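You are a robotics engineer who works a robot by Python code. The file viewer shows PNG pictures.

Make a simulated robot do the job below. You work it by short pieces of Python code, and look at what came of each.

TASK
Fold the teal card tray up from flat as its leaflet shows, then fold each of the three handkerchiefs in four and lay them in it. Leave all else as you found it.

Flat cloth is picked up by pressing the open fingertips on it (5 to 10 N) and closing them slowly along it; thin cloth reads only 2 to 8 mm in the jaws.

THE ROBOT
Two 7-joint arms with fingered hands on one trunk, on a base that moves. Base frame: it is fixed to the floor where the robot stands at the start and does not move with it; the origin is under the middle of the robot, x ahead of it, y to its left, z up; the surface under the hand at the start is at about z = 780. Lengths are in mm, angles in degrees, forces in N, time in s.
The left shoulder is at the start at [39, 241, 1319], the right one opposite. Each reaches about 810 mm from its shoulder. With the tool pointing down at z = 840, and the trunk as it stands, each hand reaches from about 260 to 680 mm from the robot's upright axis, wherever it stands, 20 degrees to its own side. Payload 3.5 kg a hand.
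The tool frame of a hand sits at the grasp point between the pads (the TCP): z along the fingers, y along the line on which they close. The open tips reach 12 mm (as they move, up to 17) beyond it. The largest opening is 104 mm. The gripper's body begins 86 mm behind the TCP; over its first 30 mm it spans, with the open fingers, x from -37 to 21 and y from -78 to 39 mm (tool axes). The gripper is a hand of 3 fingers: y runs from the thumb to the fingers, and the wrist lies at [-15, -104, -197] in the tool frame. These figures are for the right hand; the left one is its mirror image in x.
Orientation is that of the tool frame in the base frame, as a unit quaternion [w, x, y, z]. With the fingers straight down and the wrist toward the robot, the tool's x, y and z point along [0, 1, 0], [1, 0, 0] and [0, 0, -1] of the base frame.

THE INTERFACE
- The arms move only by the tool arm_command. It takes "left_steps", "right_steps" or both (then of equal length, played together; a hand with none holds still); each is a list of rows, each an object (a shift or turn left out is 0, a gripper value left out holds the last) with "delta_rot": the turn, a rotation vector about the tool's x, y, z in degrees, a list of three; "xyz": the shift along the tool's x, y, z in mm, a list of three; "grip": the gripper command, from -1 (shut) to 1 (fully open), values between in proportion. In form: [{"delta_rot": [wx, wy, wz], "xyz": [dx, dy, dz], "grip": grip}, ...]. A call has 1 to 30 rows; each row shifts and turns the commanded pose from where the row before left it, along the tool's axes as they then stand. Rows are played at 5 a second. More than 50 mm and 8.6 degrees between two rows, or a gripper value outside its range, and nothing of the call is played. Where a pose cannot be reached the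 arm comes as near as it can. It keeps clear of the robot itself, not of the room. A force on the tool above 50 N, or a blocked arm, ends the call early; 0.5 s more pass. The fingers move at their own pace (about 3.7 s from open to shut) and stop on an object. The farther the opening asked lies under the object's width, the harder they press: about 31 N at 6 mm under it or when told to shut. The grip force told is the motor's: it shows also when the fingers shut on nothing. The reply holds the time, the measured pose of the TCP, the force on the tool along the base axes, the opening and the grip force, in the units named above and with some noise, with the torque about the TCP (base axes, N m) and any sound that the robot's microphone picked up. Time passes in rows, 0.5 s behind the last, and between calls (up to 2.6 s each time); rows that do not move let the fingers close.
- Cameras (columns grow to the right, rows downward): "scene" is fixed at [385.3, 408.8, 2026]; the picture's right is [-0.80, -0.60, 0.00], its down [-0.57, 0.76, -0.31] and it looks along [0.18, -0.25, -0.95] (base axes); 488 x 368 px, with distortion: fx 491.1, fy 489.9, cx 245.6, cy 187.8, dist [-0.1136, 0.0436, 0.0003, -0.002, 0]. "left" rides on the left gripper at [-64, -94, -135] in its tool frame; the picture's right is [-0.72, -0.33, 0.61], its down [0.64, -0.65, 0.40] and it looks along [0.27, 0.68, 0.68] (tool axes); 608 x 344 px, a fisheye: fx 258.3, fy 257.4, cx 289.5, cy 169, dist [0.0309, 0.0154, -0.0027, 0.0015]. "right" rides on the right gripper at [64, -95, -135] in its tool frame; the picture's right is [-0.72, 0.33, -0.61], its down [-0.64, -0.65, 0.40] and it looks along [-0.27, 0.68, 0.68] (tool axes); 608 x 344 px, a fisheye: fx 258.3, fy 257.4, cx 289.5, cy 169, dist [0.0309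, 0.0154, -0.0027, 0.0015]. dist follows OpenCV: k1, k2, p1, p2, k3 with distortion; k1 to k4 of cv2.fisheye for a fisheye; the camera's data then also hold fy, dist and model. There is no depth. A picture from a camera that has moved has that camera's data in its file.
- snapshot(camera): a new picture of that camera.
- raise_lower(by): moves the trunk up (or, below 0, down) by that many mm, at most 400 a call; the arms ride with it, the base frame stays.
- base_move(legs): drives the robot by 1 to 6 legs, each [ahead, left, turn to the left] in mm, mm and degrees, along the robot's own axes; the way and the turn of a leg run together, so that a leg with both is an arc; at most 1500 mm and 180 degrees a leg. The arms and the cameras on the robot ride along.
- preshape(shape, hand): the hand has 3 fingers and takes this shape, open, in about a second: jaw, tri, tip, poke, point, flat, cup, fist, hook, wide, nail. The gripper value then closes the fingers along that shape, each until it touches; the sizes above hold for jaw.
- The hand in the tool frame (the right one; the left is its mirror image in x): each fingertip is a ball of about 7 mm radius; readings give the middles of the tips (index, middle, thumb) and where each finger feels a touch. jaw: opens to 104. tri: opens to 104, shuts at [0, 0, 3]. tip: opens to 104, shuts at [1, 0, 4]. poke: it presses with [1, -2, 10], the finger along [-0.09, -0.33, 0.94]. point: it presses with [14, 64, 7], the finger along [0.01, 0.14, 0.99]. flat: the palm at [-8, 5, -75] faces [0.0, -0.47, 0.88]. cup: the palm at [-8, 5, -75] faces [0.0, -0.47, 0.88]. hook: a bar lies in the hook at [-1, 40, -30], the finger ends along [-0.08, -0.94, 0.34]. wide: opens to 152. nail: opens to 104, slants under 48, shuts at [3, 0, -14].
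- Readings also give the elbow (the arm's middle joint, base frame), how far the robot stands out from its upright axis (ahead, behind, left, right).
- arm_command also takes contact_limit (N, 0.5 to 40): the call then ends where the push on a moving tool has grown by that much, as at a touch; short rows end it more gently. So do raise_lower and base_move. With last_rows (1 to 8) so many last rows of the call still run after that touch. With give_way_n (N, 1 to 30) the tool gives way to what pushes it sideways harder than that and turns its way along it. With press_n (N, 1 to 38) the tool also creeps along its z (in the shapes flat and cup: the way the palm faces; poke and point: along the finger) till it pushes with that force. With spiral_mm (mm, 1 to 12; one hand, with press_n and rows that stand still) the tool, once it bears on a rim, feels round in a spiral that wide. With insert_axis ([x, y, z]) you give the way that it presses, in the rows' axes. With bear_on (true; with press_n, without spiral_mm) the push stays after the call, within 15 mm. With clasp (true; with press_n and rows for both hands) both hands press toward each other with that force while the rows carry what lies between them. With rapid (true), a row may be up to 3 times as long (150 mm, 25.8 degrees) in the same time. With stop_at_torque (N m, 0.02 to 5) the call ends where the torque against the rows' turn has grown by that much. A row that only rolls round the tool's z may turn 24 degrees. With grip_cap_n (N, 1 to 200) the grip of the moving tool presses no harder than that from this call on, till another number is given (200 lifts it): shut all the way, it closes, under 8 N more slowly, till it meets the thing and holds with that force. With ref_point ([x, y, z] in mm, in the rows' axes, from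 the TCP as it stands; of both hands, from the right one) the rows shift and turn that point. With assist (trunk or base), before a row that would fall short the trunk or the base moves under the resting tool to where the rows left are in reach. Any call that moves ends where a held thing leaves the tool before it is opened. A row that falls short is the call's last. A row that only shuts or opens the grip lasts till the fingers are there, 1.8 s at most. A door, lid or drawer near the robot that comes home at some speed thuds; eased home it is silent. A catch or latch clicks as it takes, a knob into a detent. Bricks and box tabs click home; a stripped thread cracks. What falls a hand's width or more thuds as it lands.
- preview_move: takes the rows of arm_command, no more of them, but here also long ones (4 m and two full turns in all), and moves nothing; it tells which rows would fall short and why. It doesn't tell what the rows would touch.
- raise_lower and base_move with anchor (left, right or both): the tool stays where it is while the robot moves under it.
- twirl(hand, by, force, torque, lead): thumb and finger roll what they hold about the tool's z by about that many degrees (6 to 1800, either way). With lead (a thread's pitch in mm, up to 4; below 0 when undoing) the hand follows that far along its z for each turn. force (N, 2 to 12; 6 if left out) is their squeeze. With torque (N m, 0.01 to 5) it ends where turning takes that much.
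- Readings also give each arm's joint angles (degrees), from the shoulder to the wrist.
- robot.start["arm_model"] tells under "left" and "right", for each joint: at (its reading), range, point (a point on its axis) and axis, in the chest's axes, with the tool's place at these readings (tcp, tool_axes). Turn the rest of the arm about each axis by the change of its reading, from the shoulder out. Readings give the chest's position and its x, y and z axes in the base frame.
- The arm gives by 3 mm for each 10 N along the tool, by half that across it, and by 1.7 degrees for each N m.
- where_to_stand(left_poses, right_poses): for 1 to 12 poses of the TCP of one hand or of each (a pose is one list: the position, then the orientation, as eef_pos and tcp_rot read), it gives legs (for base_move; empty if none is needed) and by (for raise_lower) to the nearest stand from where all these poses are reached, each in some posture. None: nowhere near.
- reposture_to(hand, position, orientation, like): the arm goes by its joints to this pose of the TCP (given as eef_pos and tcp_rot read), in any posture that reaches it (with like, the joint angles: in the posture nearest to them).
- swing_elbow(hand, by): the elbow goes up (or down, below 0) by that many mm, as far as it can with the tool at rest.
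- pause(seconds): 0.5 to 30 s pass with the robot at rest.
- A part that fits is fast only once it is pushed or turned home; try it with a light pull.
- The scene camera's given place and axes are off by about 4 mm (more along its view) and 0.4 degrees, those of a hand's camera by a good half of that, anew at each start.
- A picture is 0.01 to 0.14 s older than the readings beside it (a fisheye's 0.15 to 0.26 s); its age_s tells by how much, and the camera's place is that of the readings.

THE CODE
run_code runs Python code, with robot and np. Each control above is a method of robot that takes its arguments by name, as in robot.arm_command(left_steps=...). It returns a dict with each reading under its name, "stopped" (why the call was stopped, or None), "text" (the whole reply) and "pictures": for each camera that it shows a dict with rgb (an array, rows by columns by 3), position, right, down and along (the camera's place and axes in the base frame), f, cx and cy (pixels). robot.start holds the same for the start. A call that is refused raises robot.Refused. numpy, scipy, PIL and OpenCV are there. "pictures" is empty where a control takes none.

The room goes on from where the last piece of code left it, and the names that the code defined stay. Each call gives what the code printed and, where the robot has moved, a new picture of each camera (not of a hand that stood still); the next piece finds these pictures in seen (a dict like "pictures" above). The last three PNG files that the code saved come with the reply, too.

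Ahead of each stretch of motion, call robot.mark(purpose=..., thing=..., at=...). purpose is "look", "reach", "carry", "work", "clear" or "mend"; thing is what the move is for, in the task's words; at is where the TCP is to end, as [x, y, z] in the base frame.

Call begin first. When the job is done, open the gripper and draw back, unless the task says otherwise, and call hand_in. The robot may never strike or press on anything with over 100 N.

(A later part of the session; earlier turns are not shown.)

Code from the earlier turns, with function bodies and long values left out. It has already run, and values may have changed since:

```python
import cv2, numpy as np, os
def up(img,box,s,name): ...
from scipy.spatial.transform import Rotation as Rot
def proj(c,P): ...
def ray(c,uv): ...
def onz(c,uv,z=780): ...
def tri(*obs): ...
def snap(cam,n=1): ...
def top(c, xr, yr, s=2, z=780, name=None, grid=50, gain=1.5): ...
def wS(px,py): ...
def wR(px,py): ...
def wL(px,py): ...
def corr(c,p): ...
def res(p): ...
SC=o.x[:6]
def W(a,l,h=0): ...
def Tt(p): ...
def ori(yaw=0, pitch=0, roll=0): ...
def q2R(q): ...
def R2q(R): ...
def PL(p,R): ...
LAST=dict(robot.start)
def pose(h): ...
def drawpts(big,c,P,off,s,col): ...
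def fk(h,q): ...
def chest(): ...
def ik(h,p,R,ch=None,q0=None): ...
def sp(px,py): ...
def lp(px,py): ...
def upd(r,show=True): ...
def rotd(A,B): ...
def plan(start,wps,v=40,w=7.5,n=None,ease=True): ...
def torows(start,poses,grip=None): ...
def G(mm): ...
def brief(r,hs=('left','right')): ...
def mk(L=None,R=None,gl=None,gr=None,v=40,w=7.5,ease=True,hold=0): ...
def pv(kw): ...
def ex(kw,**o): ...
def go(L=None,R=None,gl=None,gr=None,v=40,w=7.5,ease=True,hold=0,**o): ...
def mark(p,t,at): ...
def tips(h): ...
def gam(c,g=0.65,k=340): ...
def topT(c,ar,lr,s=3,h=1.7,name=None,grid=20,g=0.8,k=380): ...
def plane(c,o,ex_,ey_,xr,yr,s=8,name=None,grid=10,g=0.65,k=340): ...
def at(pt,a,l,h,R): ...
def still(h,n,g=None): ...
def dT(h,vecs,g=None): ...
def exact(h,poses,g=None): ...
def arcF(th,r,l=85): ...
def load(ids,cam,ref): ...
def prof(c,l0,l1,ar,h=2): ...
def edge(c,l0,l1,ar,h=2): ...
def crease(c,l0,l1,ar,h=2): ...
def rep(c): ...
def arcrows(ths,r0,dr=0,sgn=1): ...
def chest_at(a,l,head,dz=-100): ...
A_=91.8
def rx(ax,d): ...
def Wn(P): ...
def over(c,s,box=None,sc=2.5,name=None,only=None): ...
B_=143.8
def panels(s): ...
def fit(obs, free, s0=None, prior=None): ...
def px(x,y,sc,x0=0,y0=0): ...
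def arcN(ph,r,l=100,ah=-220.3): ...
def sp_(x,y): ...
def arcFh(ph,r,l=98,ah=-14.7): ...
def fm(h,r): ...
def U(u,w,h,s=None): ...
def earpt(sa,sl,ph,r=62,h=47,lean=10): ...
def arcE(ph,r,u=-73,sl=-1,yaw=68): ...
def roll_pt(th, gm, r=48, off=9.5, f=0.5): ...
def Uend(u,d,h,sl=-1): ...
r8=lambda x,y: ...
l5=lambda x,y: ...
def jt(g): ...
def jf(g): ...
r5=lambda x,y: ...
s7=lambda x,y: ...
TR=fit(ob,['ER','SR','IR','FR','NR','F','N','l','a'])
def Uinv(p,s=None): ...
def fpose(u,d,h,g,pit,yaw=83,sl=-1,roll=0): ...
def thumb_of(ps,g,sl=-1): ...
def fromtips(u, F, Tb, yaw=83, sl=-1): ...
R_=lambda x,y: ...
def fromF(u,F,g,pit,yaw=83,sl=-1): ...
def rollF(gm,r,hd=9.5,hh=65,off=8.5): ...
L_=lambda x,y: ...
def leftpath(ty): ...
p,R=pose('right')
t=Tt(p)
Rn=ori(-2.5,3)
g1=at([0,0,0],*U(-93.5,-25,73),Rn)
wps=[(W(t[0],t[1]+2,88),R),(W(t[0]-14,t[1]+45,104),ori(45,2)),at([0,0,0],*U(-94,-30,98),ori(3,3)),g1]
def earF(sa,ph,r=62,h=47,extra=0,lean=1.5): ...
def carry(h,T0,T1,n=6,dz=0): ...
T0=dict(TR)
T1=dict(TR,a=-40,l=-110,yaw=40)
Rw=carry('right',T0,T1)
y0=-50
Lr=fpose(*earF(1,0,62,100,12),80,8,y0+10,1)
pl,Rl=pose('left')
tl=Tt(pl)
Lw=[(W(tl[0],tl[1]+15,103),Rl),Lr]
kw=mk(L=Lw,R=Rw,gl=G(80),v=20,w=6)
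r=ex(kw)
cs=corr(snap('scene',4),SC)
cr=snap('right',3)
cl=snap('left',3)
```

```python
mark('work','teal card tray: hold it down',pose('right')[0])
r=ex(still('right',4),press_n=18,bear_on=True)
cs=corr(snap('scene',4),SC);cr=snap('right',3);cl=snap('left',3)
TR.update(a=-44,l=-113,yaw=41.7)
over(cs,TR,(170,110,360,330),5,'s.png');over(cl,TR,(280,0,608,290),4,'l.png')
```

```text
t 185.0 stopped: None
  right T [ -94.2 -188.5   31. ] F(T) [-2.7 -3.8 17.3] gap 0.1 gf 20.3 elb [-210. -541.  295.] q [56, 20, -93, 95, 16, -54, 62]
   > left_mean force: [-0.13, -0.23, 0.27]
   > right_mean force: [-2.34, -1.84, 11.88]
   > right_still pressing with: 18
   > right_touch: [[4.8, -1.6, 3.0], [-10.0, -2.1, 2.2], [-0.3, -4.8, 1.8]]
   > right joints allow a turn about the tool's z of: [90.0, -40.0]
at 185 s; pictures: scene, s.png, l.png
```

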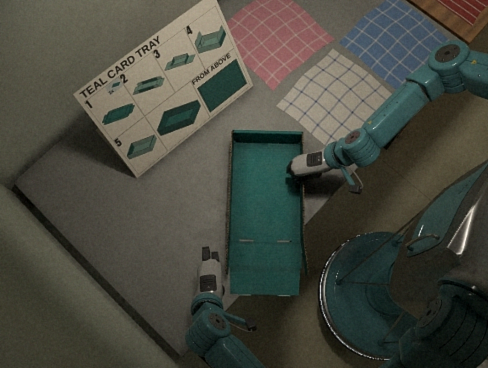

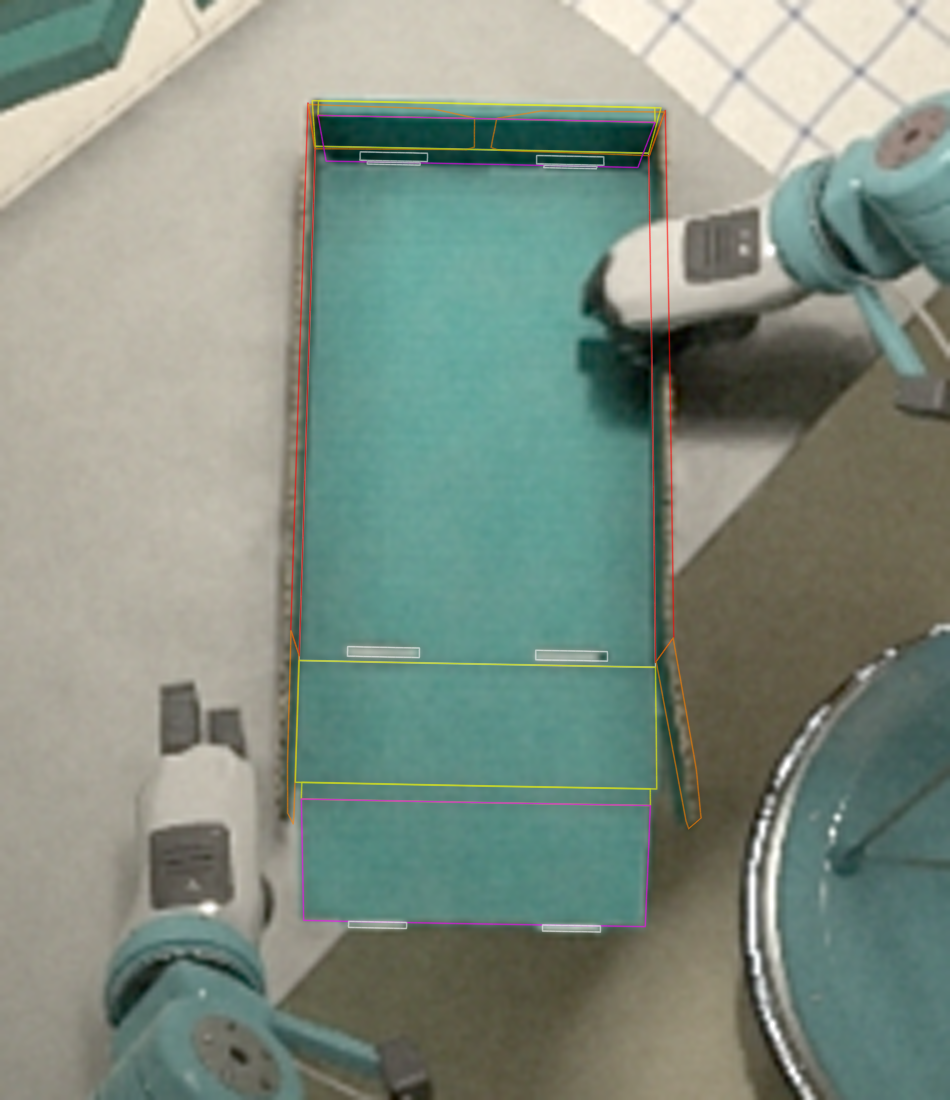

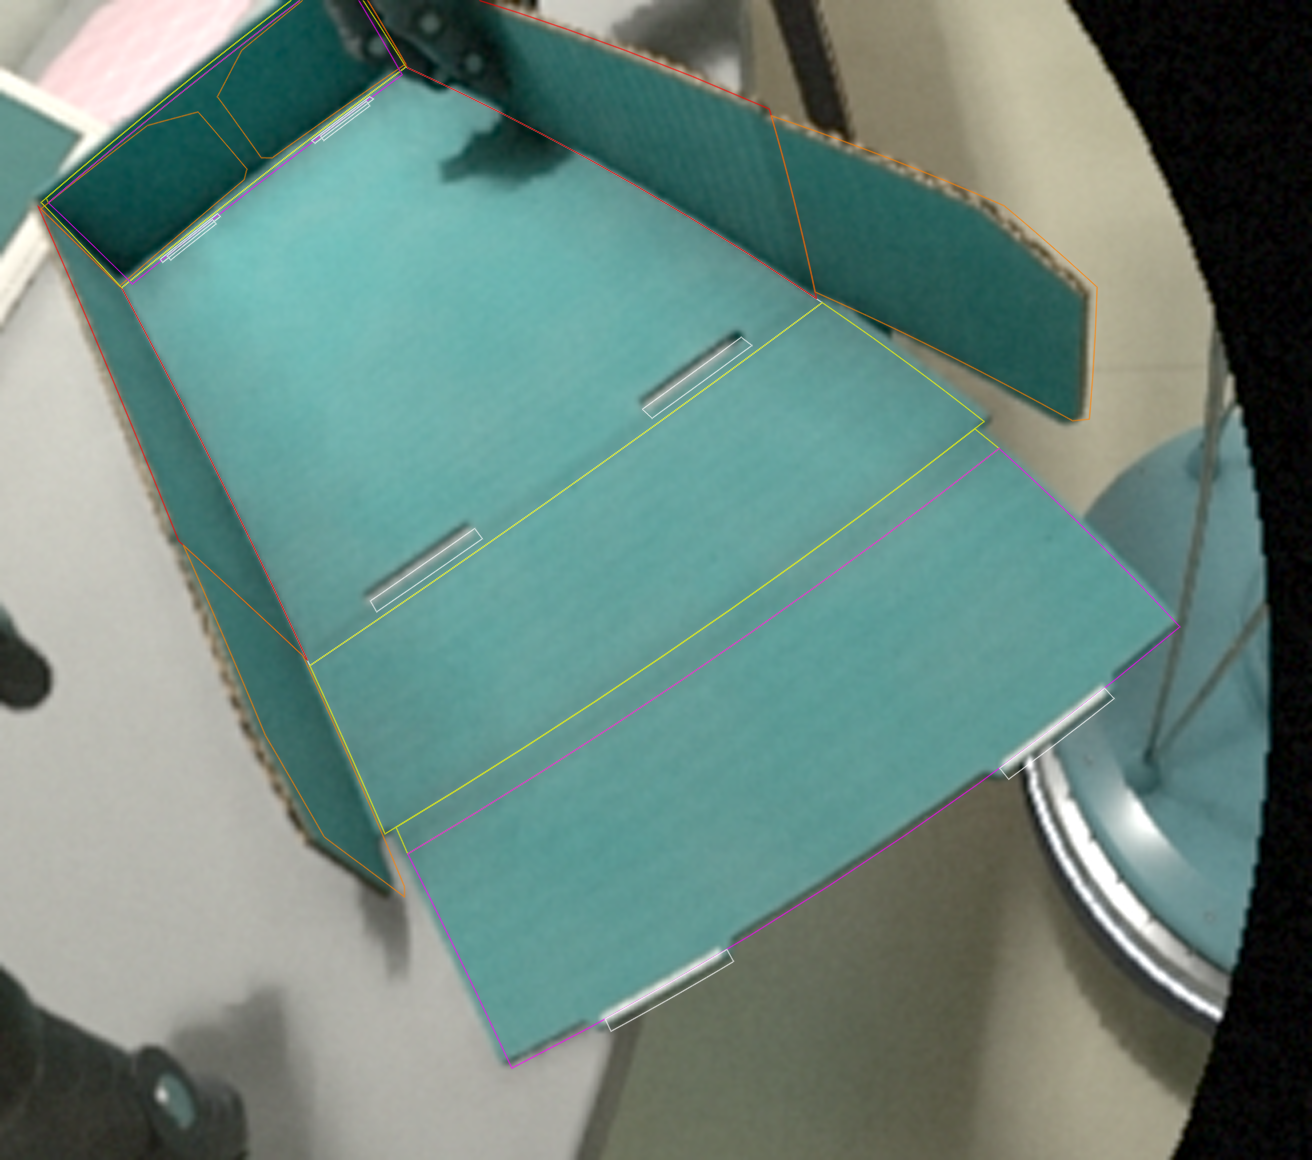

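```python
TR.update(a=-43.5,l=-113.6,yaw=41.7,F=85,N=88.5,NL=-8);y0=TR['yaw']-90;YL=y0+10
def eP(sa,ph,h=47,extra=0,r=62): return fpose(*earF(sa,ph,r,h,extra,4 if sa>0 else 1.2),78.3,8,YL,1)
wps=[eP(1,0,62,9),eP(1,2,47,2)]+[eP(1,ph) for ph in range(15,121,15)]
kw=mk(L=wps,v=22);pv(kw)
mark('work','teal card tray: far left ear',eP(1,150)[0])
r=ex(kw)
r=go(L=[eP(1,ph) for ph in range(126,163,6)],v=5,ease=False,contact_limit=4)
def tl_(): return [(lambda v:(float(v[0].round(1)),float((B_-v[1]).round(1)),float(v[2].round(1))))(Uinv(t)) for t in tips('left')]
print(tl_())
cs=corr(snap('scene',4),SC);cl=snap('left',3)
S1=dict(TR,FL=150)
over(cs,S1,(200,170,340,310),6,'s.png');over(cl,S1,None,2,'l.png')
```

```text
preview 10 rows: every row is in reach
left fingertips at the last pose, as now bent (base frame): [[528.0, 176.0, 827.0], [540.0, 188.0, 827.0], [466.0, 247.0, 814.0]]
t 188.2 stopped: None
  left T [-137.    29.1   43.6] F(T) [-0.8 -0.2  0.7] gap 79.5 gf 0.1 elb [-495.  201.  267.] q [6, 47, -23, 106, 62, -43, -27]
   > left_touch: [-, [15.1, 64.1, -6.2], -]
   > right_still pressing with: 18
   > right_touch: [[5.5, -1.9, 2.2], [-10.9, -2.0, 2.6], [-1.5, -5.1, 1.8]]
   > left joints allow a turn about the tool's z of: [180.0, -90.0]
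t 190.6 stopped: None
  left T [-94.7  19.   44.9] F(T) [-1.  -0.3  0.4] gap 79.1 gf 0.1 elb [-456.  183.  255.] q [15, 42, -26, 98, 61, -47, -28]
   > left_touch: [-, [17.4, 57.7, -5.3], -]
   > right_still pressing with: 18
   > right_touch: [[4.9, -1.7, 2.5], [-11.1, -1.2, 2.2], [-1.0, -5.0, 1.4]]
   > left joints allow a turn about the tool's z of: [170.0, -90.0]
[(52.6, 57.6, 47.5), (67.1, 57.1, 45.9), (42.5, -35.7, 35.3)]
at 191 s; pictures: scene, left, s.png, l.png
```

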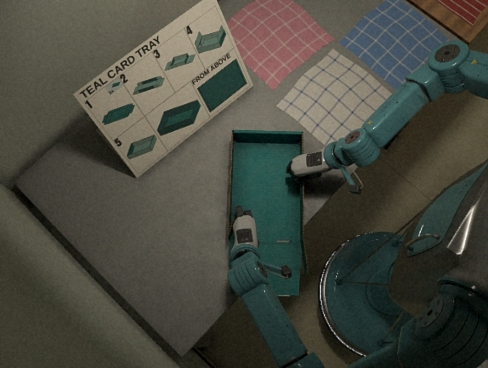

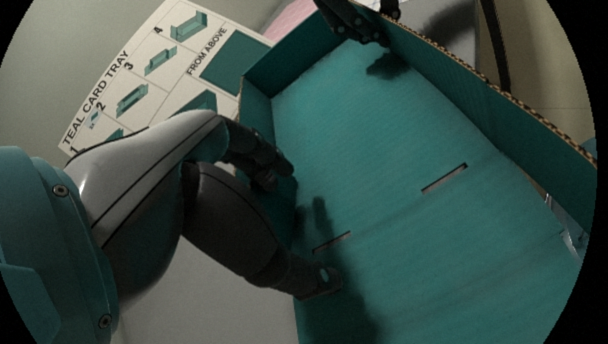

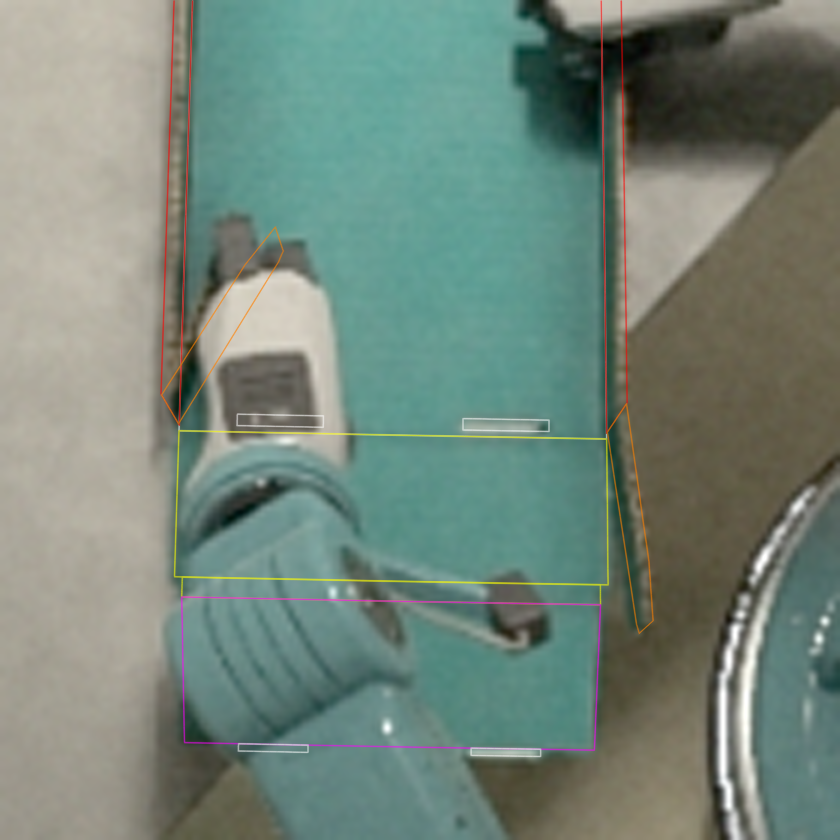

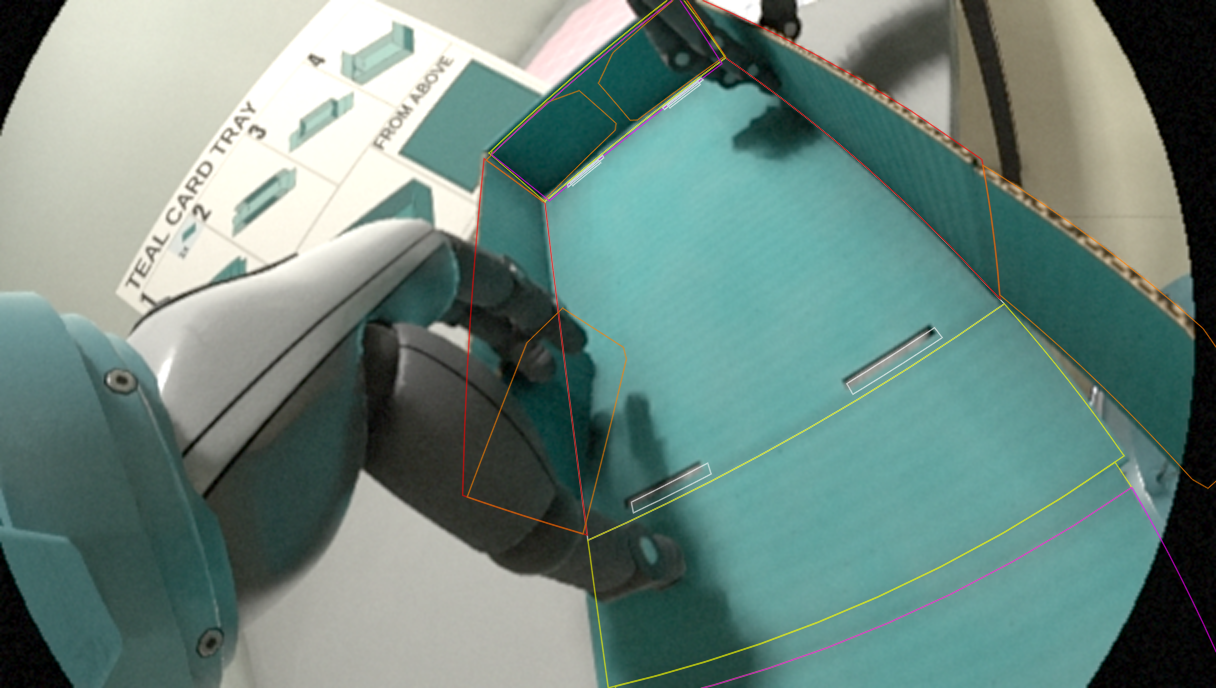

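```python
wps=[eP(1,ph) for ph in (145,125,105,85)]+[eP(1,68,52),fpose(-30,-50,76,78.3,8,YL,1),fpose(-95,-58,80,78.3,8,YL,1),eP(-1,-9,68,9),eP(-1,-7,48,2)]+[eP(-1,ph) for ph in range(8,131,15)]
kw=mk(L=wps,v=26);pv(kw)
mark('work','teal card tray: near left ear',eP(-1,165)[0])
r=ex(kw)
if not r['stopped']:
    r=go(L=[eP(-1,ph) for ph in range(134,171,6)],v=5,ease=False,contact_limit=4)
print(tl_())
cs=corr(snap('scene',4),SC);cl=snap('left',3);cr=snap('right',3)
S1=dict(TR,FL=82,NL=168)
over(cs,S1,(200,170,340,310),6,'s.png');over(cr,S1,(0,0,320,200),3.5,'r.png')
```

```text
preview 19 rows: every row is in reach
left fingertips at the last pose, as now bent (base frame): [[476.0, 129.0, 826.0], [488.0, 140.0, 826.0], [413.0, 199.0, 814.0]]
t 194.9 stopped: None
  left T [-184.   -22.7   43.2] F(T) [-0.2  0.4  0.1] gap 77.9 gf 0.1 elb [-530.  185.  254.] q [-4, 44, -22, 118, 46, -45, -15]
   > left_touch: [[-11.0, 52.5, 1.9], -, -]
   > right_still pressing with: 18
   > right_touch: [[5.4, -1.2, 3.7], [-10.5, -0.9, 1.1], [-1.1, -5.2, 2.4]]
   > left joints allow a turn about the tool's z of: [250.0, -60.0]
t 197.2 stopped: None
  left T [-184.7  -67.8   44.5] F(T) [-0.1  1.3 -0.1] gap 77.9 gf 0.0 elb [-526.  156.  231.] q [-3, 37, -25, 120, 37, -49, -11]
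   > left_touch: [[-11.7, 48.5, -4.1], -, -]
   > right_still pressing with: 18
   > right_touch: [[6.5, -2.5, 3.4], [-11.3, -0.9, 1.5], [-0.4, -4.5, 1.9]]
   > left joints allow a turn about the tool's z of: [260.0, -50.0]
[(-71.2, 64.0, 47.7), (-55.7, 60.5, 47.4), (-82.4, -30.7, 34.5)]
at 197 s; pictures: scene, left, s.png, r.png
```

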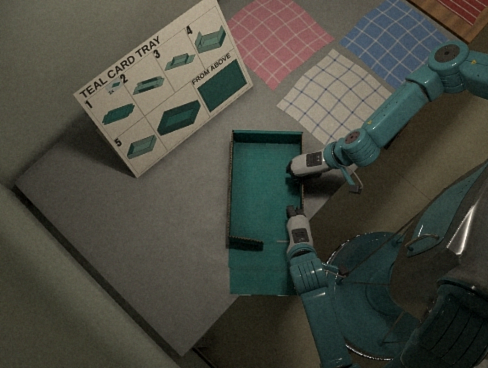

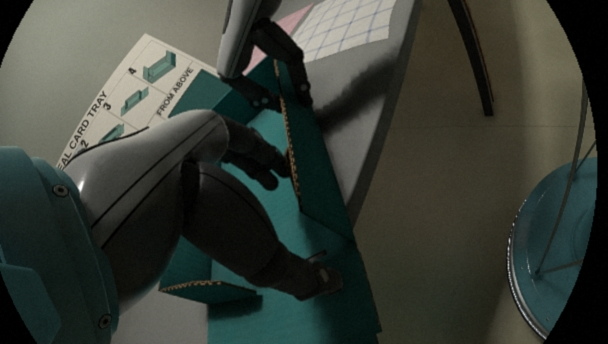

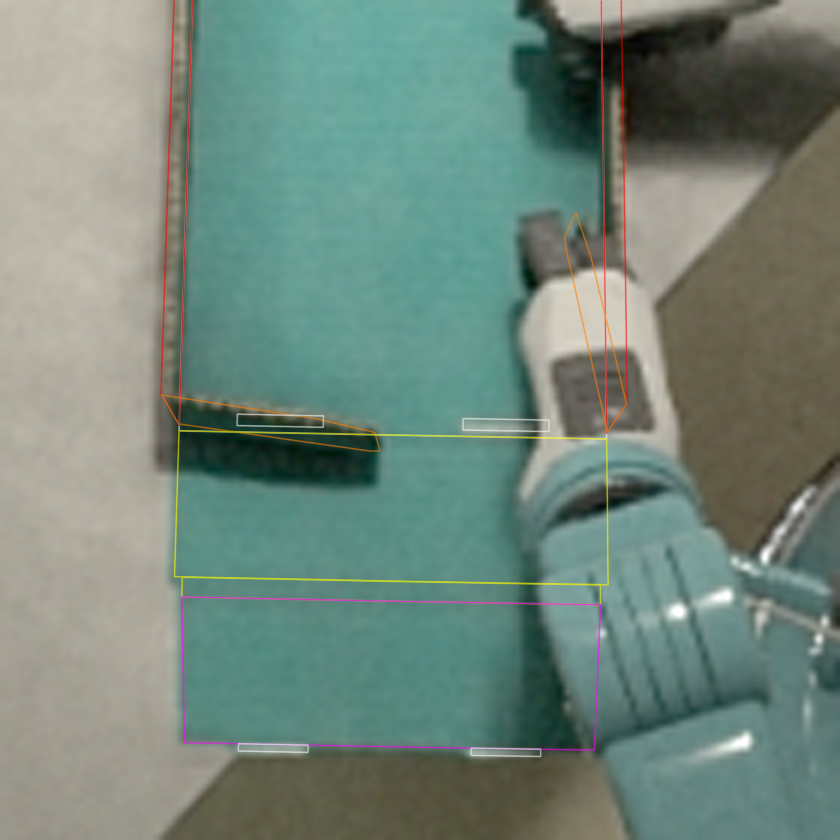

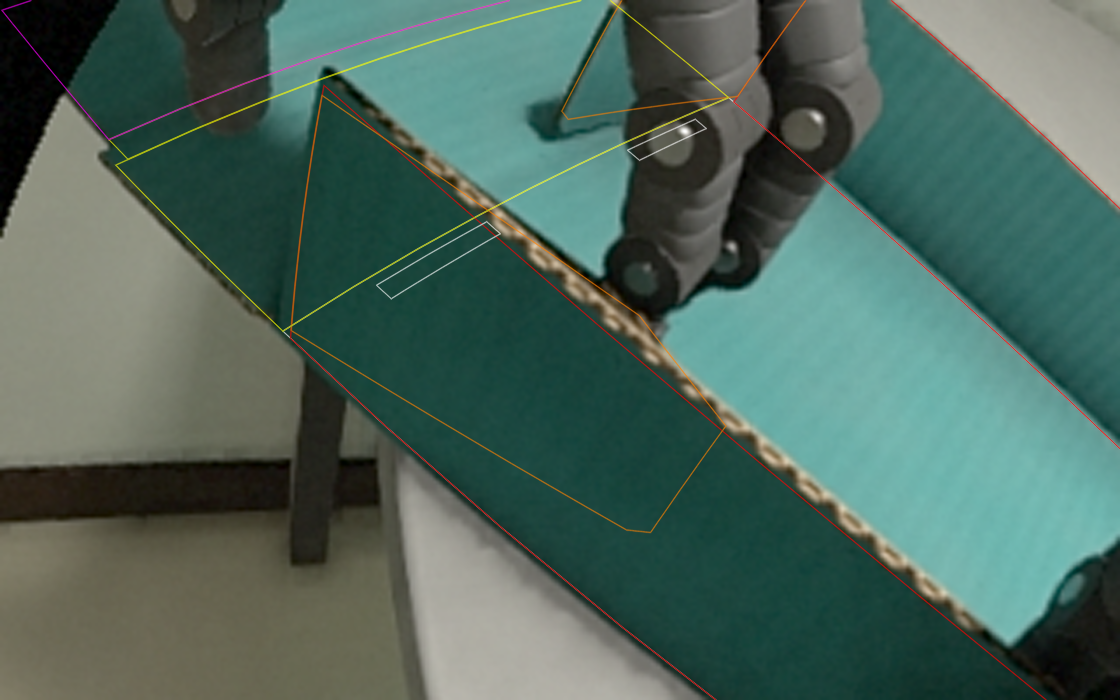

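```python
wps=[eP(-1,ph) for ph in (150,130,110,90)]+[eP(-1,76,50),fpose(-45,-75,52,78,18,YL,1),fpose(-50,-135,38,78,36,YL+2,1),fpose(-50,-158,8,78,47,y0+14,1),fpose(-50,-152,-18,78,52,y0+15,1),fpose(-50,-130,-27,78,52,y0+15,1)]
for w_ in wps[4:]: print(thumb_of(w_,78,1))
kw=mk(L=wps,v=26,w=6);pv(kw)
q=None
for ps in plan(pose('left'),wps,26,6)[::2]:
    e,q,el=ik('left',*ps,q0=q);print(round(e,1),q.round(),el.round())
```

```text
[ -54.1 -115.6   38.2]
[ -62.7 -162.5   24.3]
[ -68.  -209.1  -15.9]
[ -67.8 -220.1  -59.5]
[ -67.3 -207.9  -90.9]
[ -67.3 -185.9  -99.9]
preview 14 rows: every row is in reach
left fingertips at the last pose, as now bent (base frame): [[372.0, 249.0, 755.0], [382.0, 262.0, 754.0], [329.0, 291.0, 680.0]]
0.0 [ -2.  39. -24. 119.  40. -48. -12.] [-525.  164.  236.]
0.0 [ -6.  48. -20. 118.  50. -42. -16.] [-539.  198.  268.]
0.0 [-20.  59. -15. 121.  58. -27. -21.] [-572.  231.  319.]
0.0 [-22.  77. -34. 114.  46.  13.  -3.] [-548.  271.  394.]
0.0 [-23.  73. -40.  99.  36.  38.   3.] [-562.  262.  375.]
0.0 [-17.  60. -45.  76.  27.  61.   9.] [-572.  228.  315.]
0.0 [ -6.  44. -49.  50.  20.  76.  14.] [-548.  175.  248.]
at 197 s; pictures: scene
```

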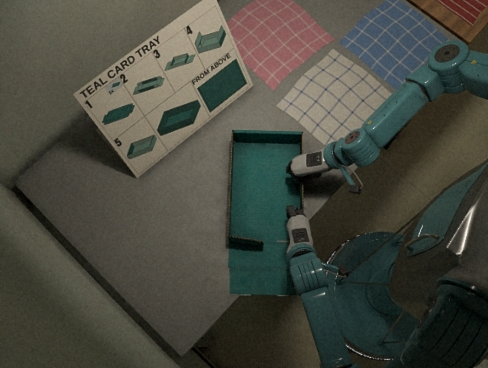

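```python
mark('reach','teal card tray: left end panel',wps[-1][0])
r=ex(kw);print(tl_(),r['stands out'])
cs=corr(snap('scene',4),SC);cl=snap('left',3);cr=snap('right',3)
S1=dict(TR,FL=82,NL=85)
over(cs,S1,(200,170,340,330),6,'s.png');over(cl,S1,None,2,'l.png');over(cr,S1,(0,0,320,200),3.5,'r.png')
```

```text
t 200.8 stopped: None
  left T [-291.5   72.2  -60.7] F(T) [-0.5 -0.9  0.2] gap 77.5 gf 0.0 elb [-535.  177.  249.] q [-2, 45, -59, 51, 28, 75, 10]
   > left_touch: [-, [9.8, 65.8, -16.8], -]
   > right_still pressing with: 18
   > right_touch: [[5.9, -2.7, 2.8], [-10.9, -0.9, 2.2], [-0.6, -5.6, 1.8]]
   > left joints allow a turn about the tool's z of: [140.0, -140.0]
[(-58.3, -127.4, -26.6), (-42.1, -131.7, -26.0), (-68.4, -186.2, -100.3)] [480.0, 240.0, 520.0, 370.0]
at 201 s; pictures: scene, left, s.png, l.png, r.png
```

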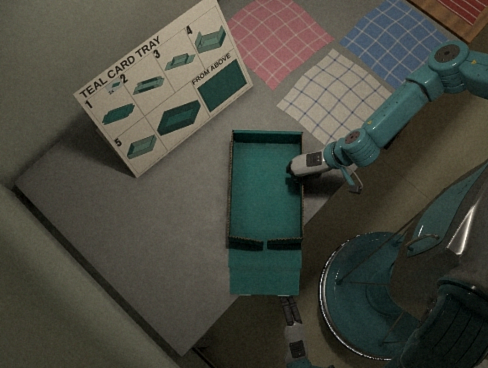

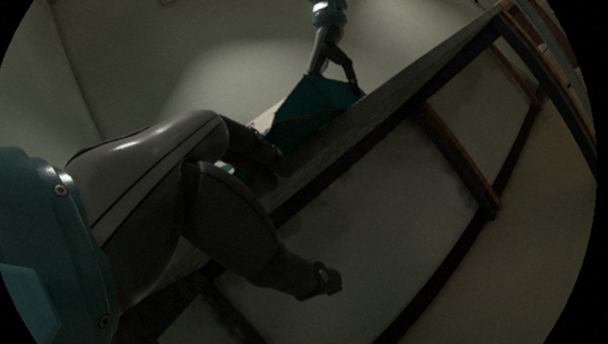

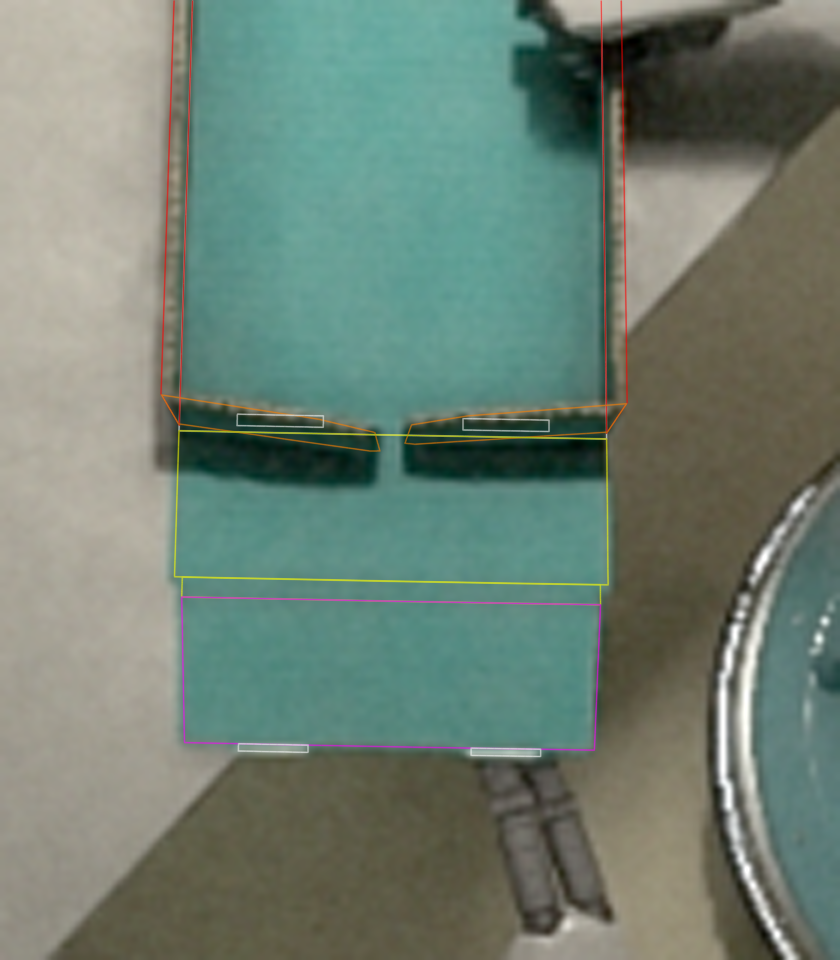

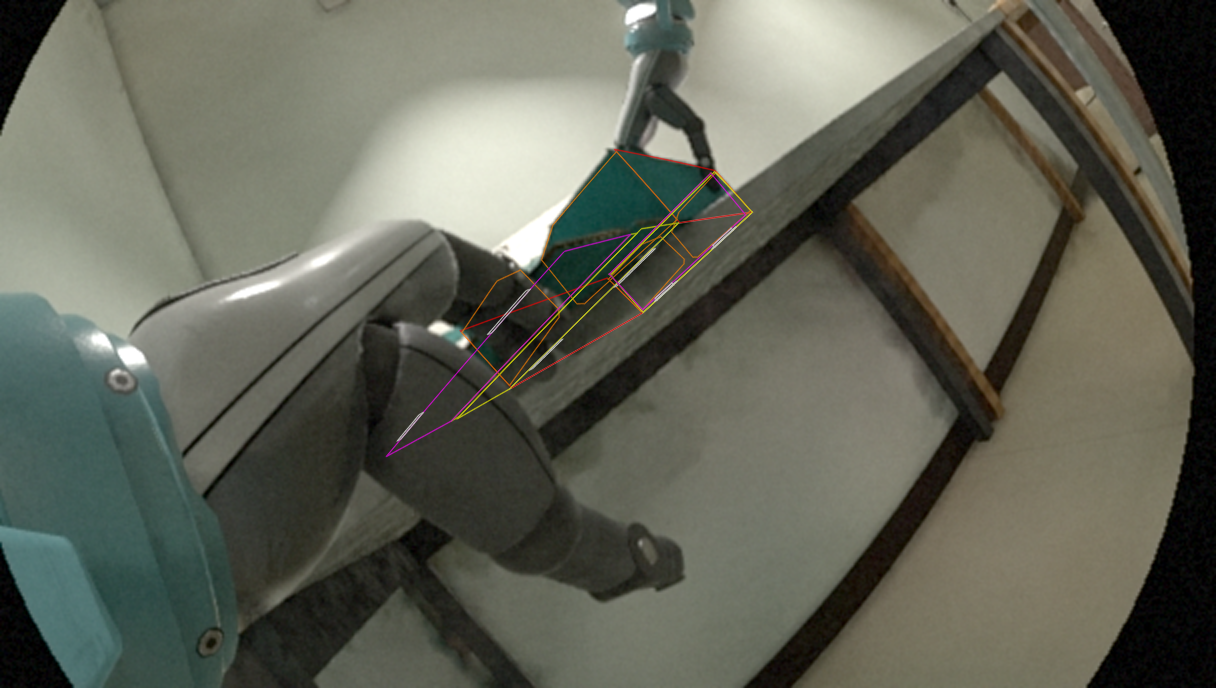

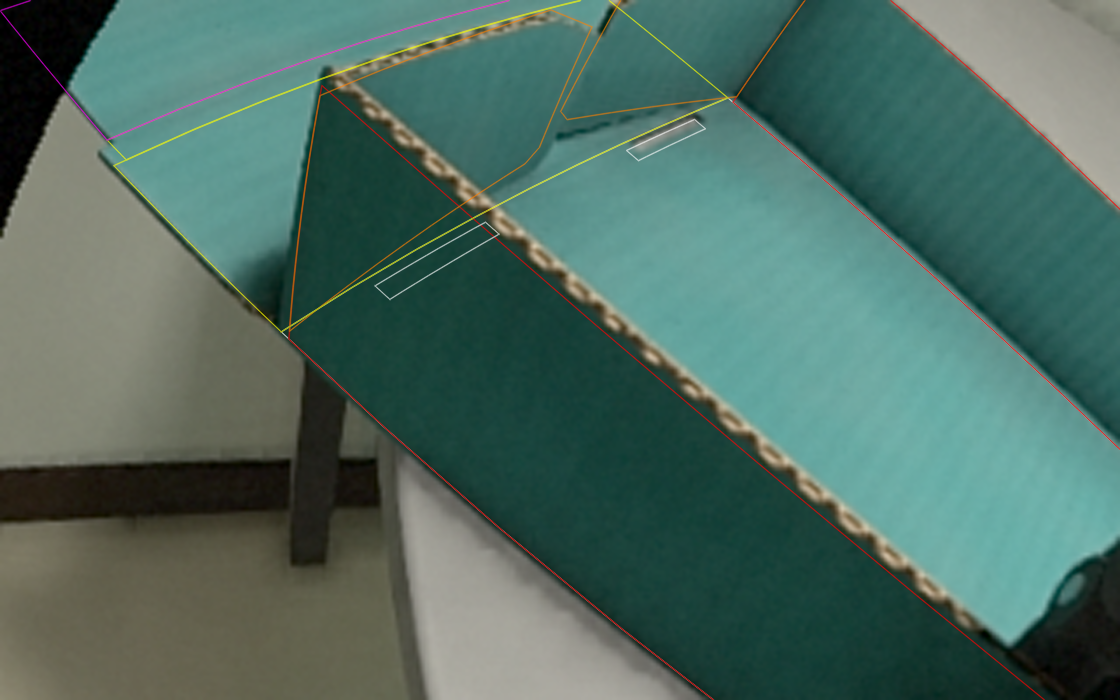

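```python
TR.update(FL=82,NL=85)
def arcF(ps,r,g,p,dy): return fpose(-50+ (3*ps/86 if ps>0 else 0),-r*np.cos(np.radians(ps)),1.5+r*np.sin(np.radians(ps)),g,p,y0+dy,1)
def topF(al,rr=55): t=np.radians(al);return (-8.5*np.cos(t)+rr*np.sin(t),64.5+rr*np.cos(t)+8.5*np.sin(t))
pss=np.arange(-8,87,4.7);gs=[];ps=[]
for x in pss:
    g=float(np.interp(x,[-8,40,86],[78,78,63]));gs.append(g)
    ps.append(arcF(x,np.interp(x,[-12,15,45,70],[132,126,121,119]),g,np.interp(x,[-8,45,86],[52,52,45]),np.interp(x,[-8,86],[15,5])))
for al in (10,20,30):
    g=float(np.interp(al,[0,30],[63,60]));gs.append(g);ps.append(fpose(-47,*topF(al),g,np.interp(al,[0,30],[45,42]),y0+4,1))
kw=exact('left',ps,[G(g) for g in gs]);pv(kw)
mark('work','teal card tray: left end wall',ps[-1][0])
r=ex(kw,contact_limit=10,grip_cap_n=30);print(tl_());brief(r,['right'])
cs=corr(snap('scene',4),SC);cl=snap('left',3);cr=snap('right',3)
S1=dict(TR,FL=90,NL=90,EL=90,SL=30)
over(cs,S1,(200,170,340,330),6,'s.png');over(cl,S1,None,2,'l.png');over(cr,S1,(0,0,320,200),3.5,'r.png')
```

```text
preview 24 rows: every row is in reach
left fingertips at the last pose, as now bent (base frame): [[464.0, 123.0, 903.0], [477.0, 134.0, 903.0], [423.0, 183.0, 840.0]]
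t 211.2 stopped: None
  left T [-185.2  -32.4   94.3] F(T) [-2.2  2.3  1.3] gap 58.2 gf 0.2 elb [-506.  254.  340.] q [8, 67, -54, 110, 34, 22, 8]
   > left_touch: [[-9.7, 37.0, 12.2], -, -]
   > right_still pressing with: 18
   > right_touch: [[6.6, -1.9, 2.8], [-11.1, -1.8, 2.2], [-1.4, -4.6, 1.9]]
   > left joints allow a turn about the tool's z of: [230.0, -60.0]
[(-55.4, 18.2, 114.8), (-38.7, 18.7, 115.6), (-53.2, -37.7, 67.3)]
t 211.2 stopped: None
  right T [ -93.8 -187.7   31. ] F(T) [-0.8 -2.7 17. ] gap 0.0 gf 20.3 elb [-210. -541.  293.] q [56, 20, -93, 95, 16, -54, 62]
   > left_touch: [[-9.7, 37.0, 12.2], -, -]
   > right_still pressing with: 18
   > right_touch: [[6.6, -1.9, 2.8], [-11.1, -1.8, 2.2], [-1.4, -4.6, 1.9]]
   > left joints allow a turn about the tool's z of: [230.0, -60.0]
at 211 s; pictures: scene, left, s.png, l.png, r.png
```

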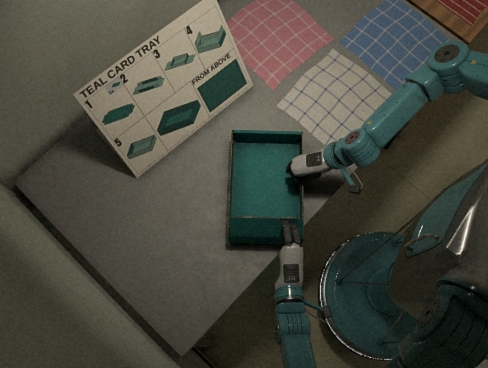

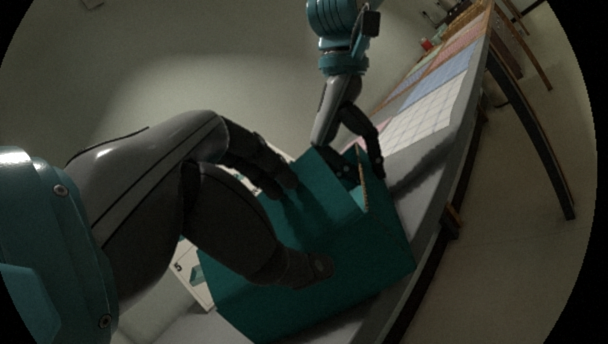

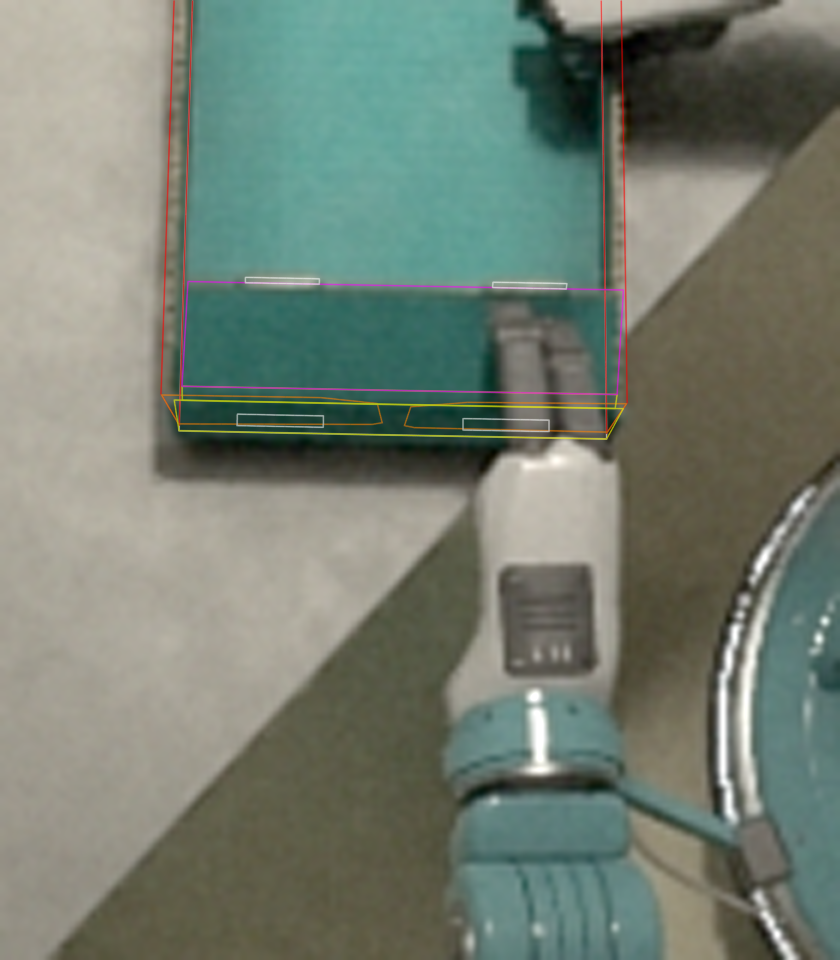

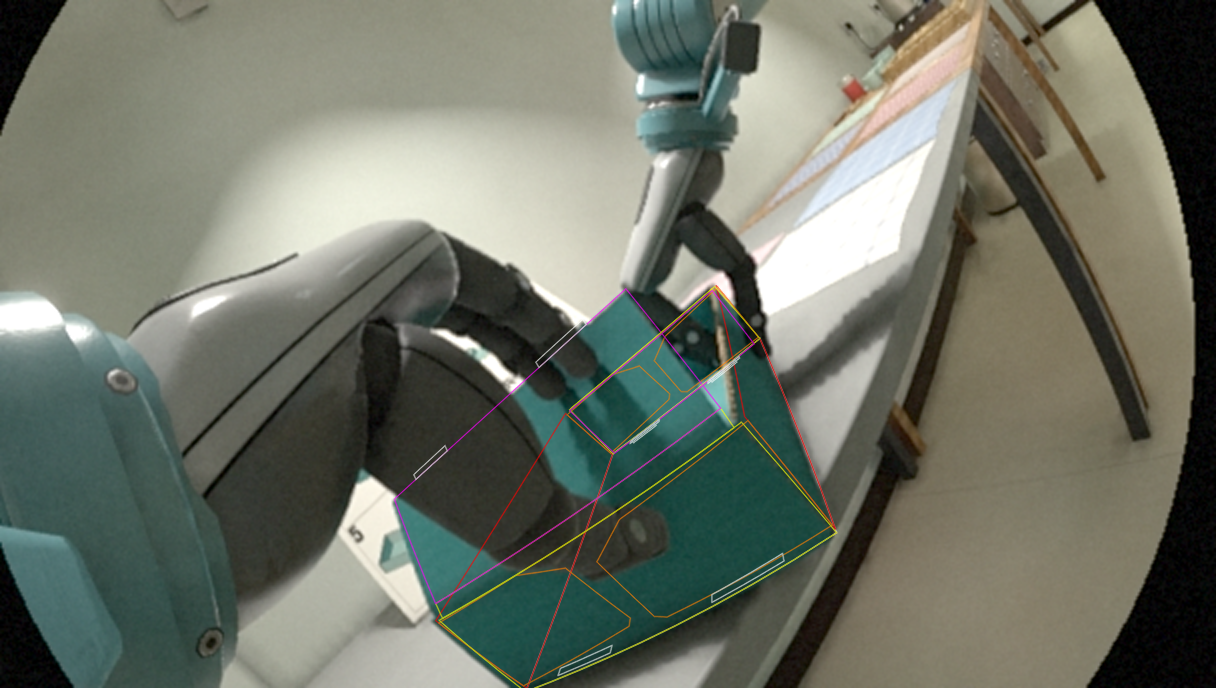

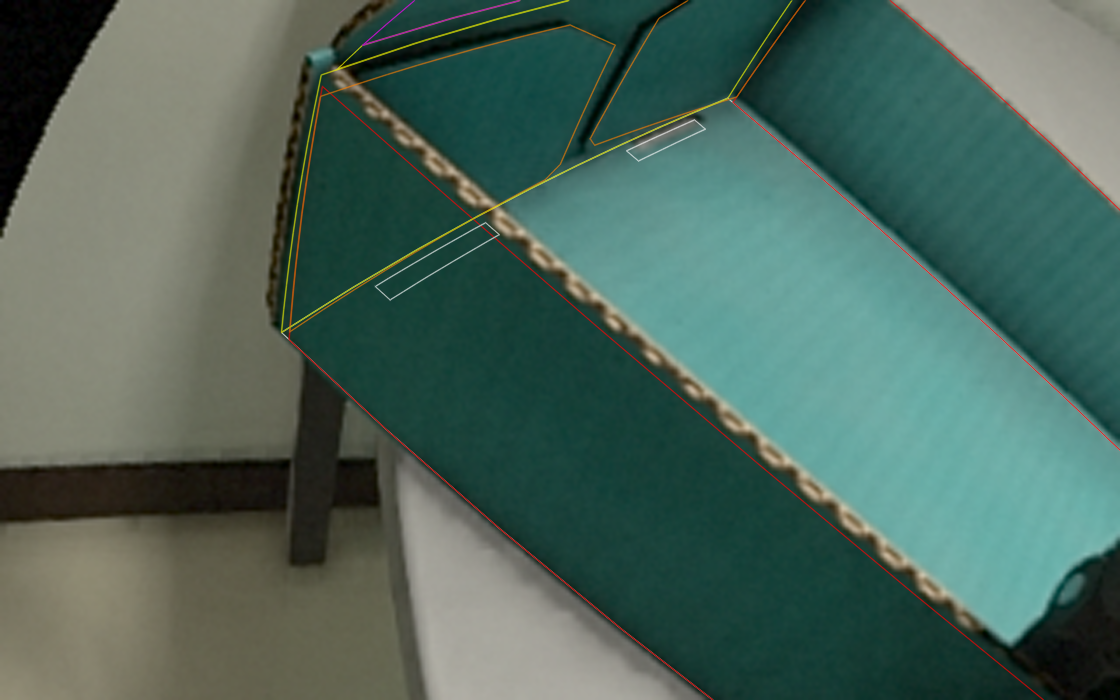

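```python
YP=y0+3
ps=[];gs=[]
for al,g,pit in [(40,59,41),(50,57.5,40),(60,56,37.5),(70,55.5,34)]:
    ps.append(fpose(-47,*topF(al),g,pit,YP,1));gs.append(g)
seq=[(topF(80),(-10,48)),(topF(90),(-10,45))]+[(rollF(gm,np.interp(gm,[120,157],[46,50]),9,65.5),(-10,np.interp(gm,[100,130,157],[42,32,25]))) for gm in (98,106,114,122,130,137,144,150,156)]
for F,Tb in seq:
    b=fromtips(-47,F,Tb,YP,1);ps.append(b[0]);gs.append(b[1]);print(np.round(F,1),round(b[1],1),round(b[2],1))
gg=[(a+b)/2 for a,b in zip([60]+gs,gs+[gs[-1]])]
kw=exact('left',ps+[ps[-1]],[G(g) for g in gg]);pv(kw)
mark('work','teal card tray: left inner wall',ps[-1][0])
r=ex(kw,contact_limit=28);print(tl_(),LAST['left_fingertips']);brief(r,['right'])
cl=snap('left',3);cr=snap('right',4)
S1=dict(TR,FL=90,NL=90,EL=90,SL=88,IL=68)
over(cl,S1,None,2,'l.png');over(cr,S1,(60,0,280,130),5,'r.png')
```

```text
[52.7 82.4] 56.1 29.7
[55. 73.] 55.4 24.3
[55.7 67.5] 55.1 22.2
[55.6 61. ] 53.4 18.8
[54.5 54.6] 51.3 16.0
[52.7 48.2] 48.7 13.3
[50.5 41.7] 45.9 10.3
[47.8 36.3] 42.8 7.2
[44.4 31.2] 39.1 4.2
[41.  27.1] 35.6 1.7
[37.1 23.4] 31.7 -0.8
preview 16 rows: every row is in reach
left fingertips at the last pose, as now bent (base frame): [[477.0, 105.0, 804.0], [491.0, 114.0, 803.0], [436.0, 167.0, 806.0]]
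t 216.0 stopped: None
  left T [-168.6  -50.1   28.7] F(T) [-3.2  4.   4.3] gap 31.1 gf 13.1 elb [-397.  229.  331.] q [44, 55, -79, 112, 43, -37, 13]
   > left_touch: [[-6.3, 15.1, 6.5], [11.0, 15.8, 5.5], [0.9, -17.6, 1.9]]
   > right_still pressing with: 18
   > right_touch: [[6.1, -2.0, 3.5], [-12.1, -1.0, 2.1], [-1.0, -5.0, 1.5]]
   > left joints allow a turn about the tool's z of: [200.0, -130.0]
[(-56.2, 33.6, 24.6), (-39.2, 34.4, 24.6), (-51.6, -9.2, 27.3)] [[-6.0, 20.3, 3.7], [11.0, 21.9, 3.6], [0.6, -22.3, 1.9]]
t 216.0 stopped: None
  right T [ -93.7 -187.6   30.8] F(T) [-1.7 -4.6 18.5] gap 0.0 gf 20.0 elb [-210. -541.  293.] q [56, 19, -93, 95, 16, -54, 62]
   > left_touch: [[-6.3, 15.1, 6.5], [11.0, 15.8, 5.5], [0.9, -17.6, 1.9]]
   > right_still pressing with: 18
   > right_touch: [[6.1, -2.0, 3.5], [-12.1, -1.0, 2.1], [-1.0, -5.0, 1.5]]
   > left joints allow a turn about the tool's z of: [200.0, -130.0]
at 216 s; pictures: scene, left, l.png, r.png
```

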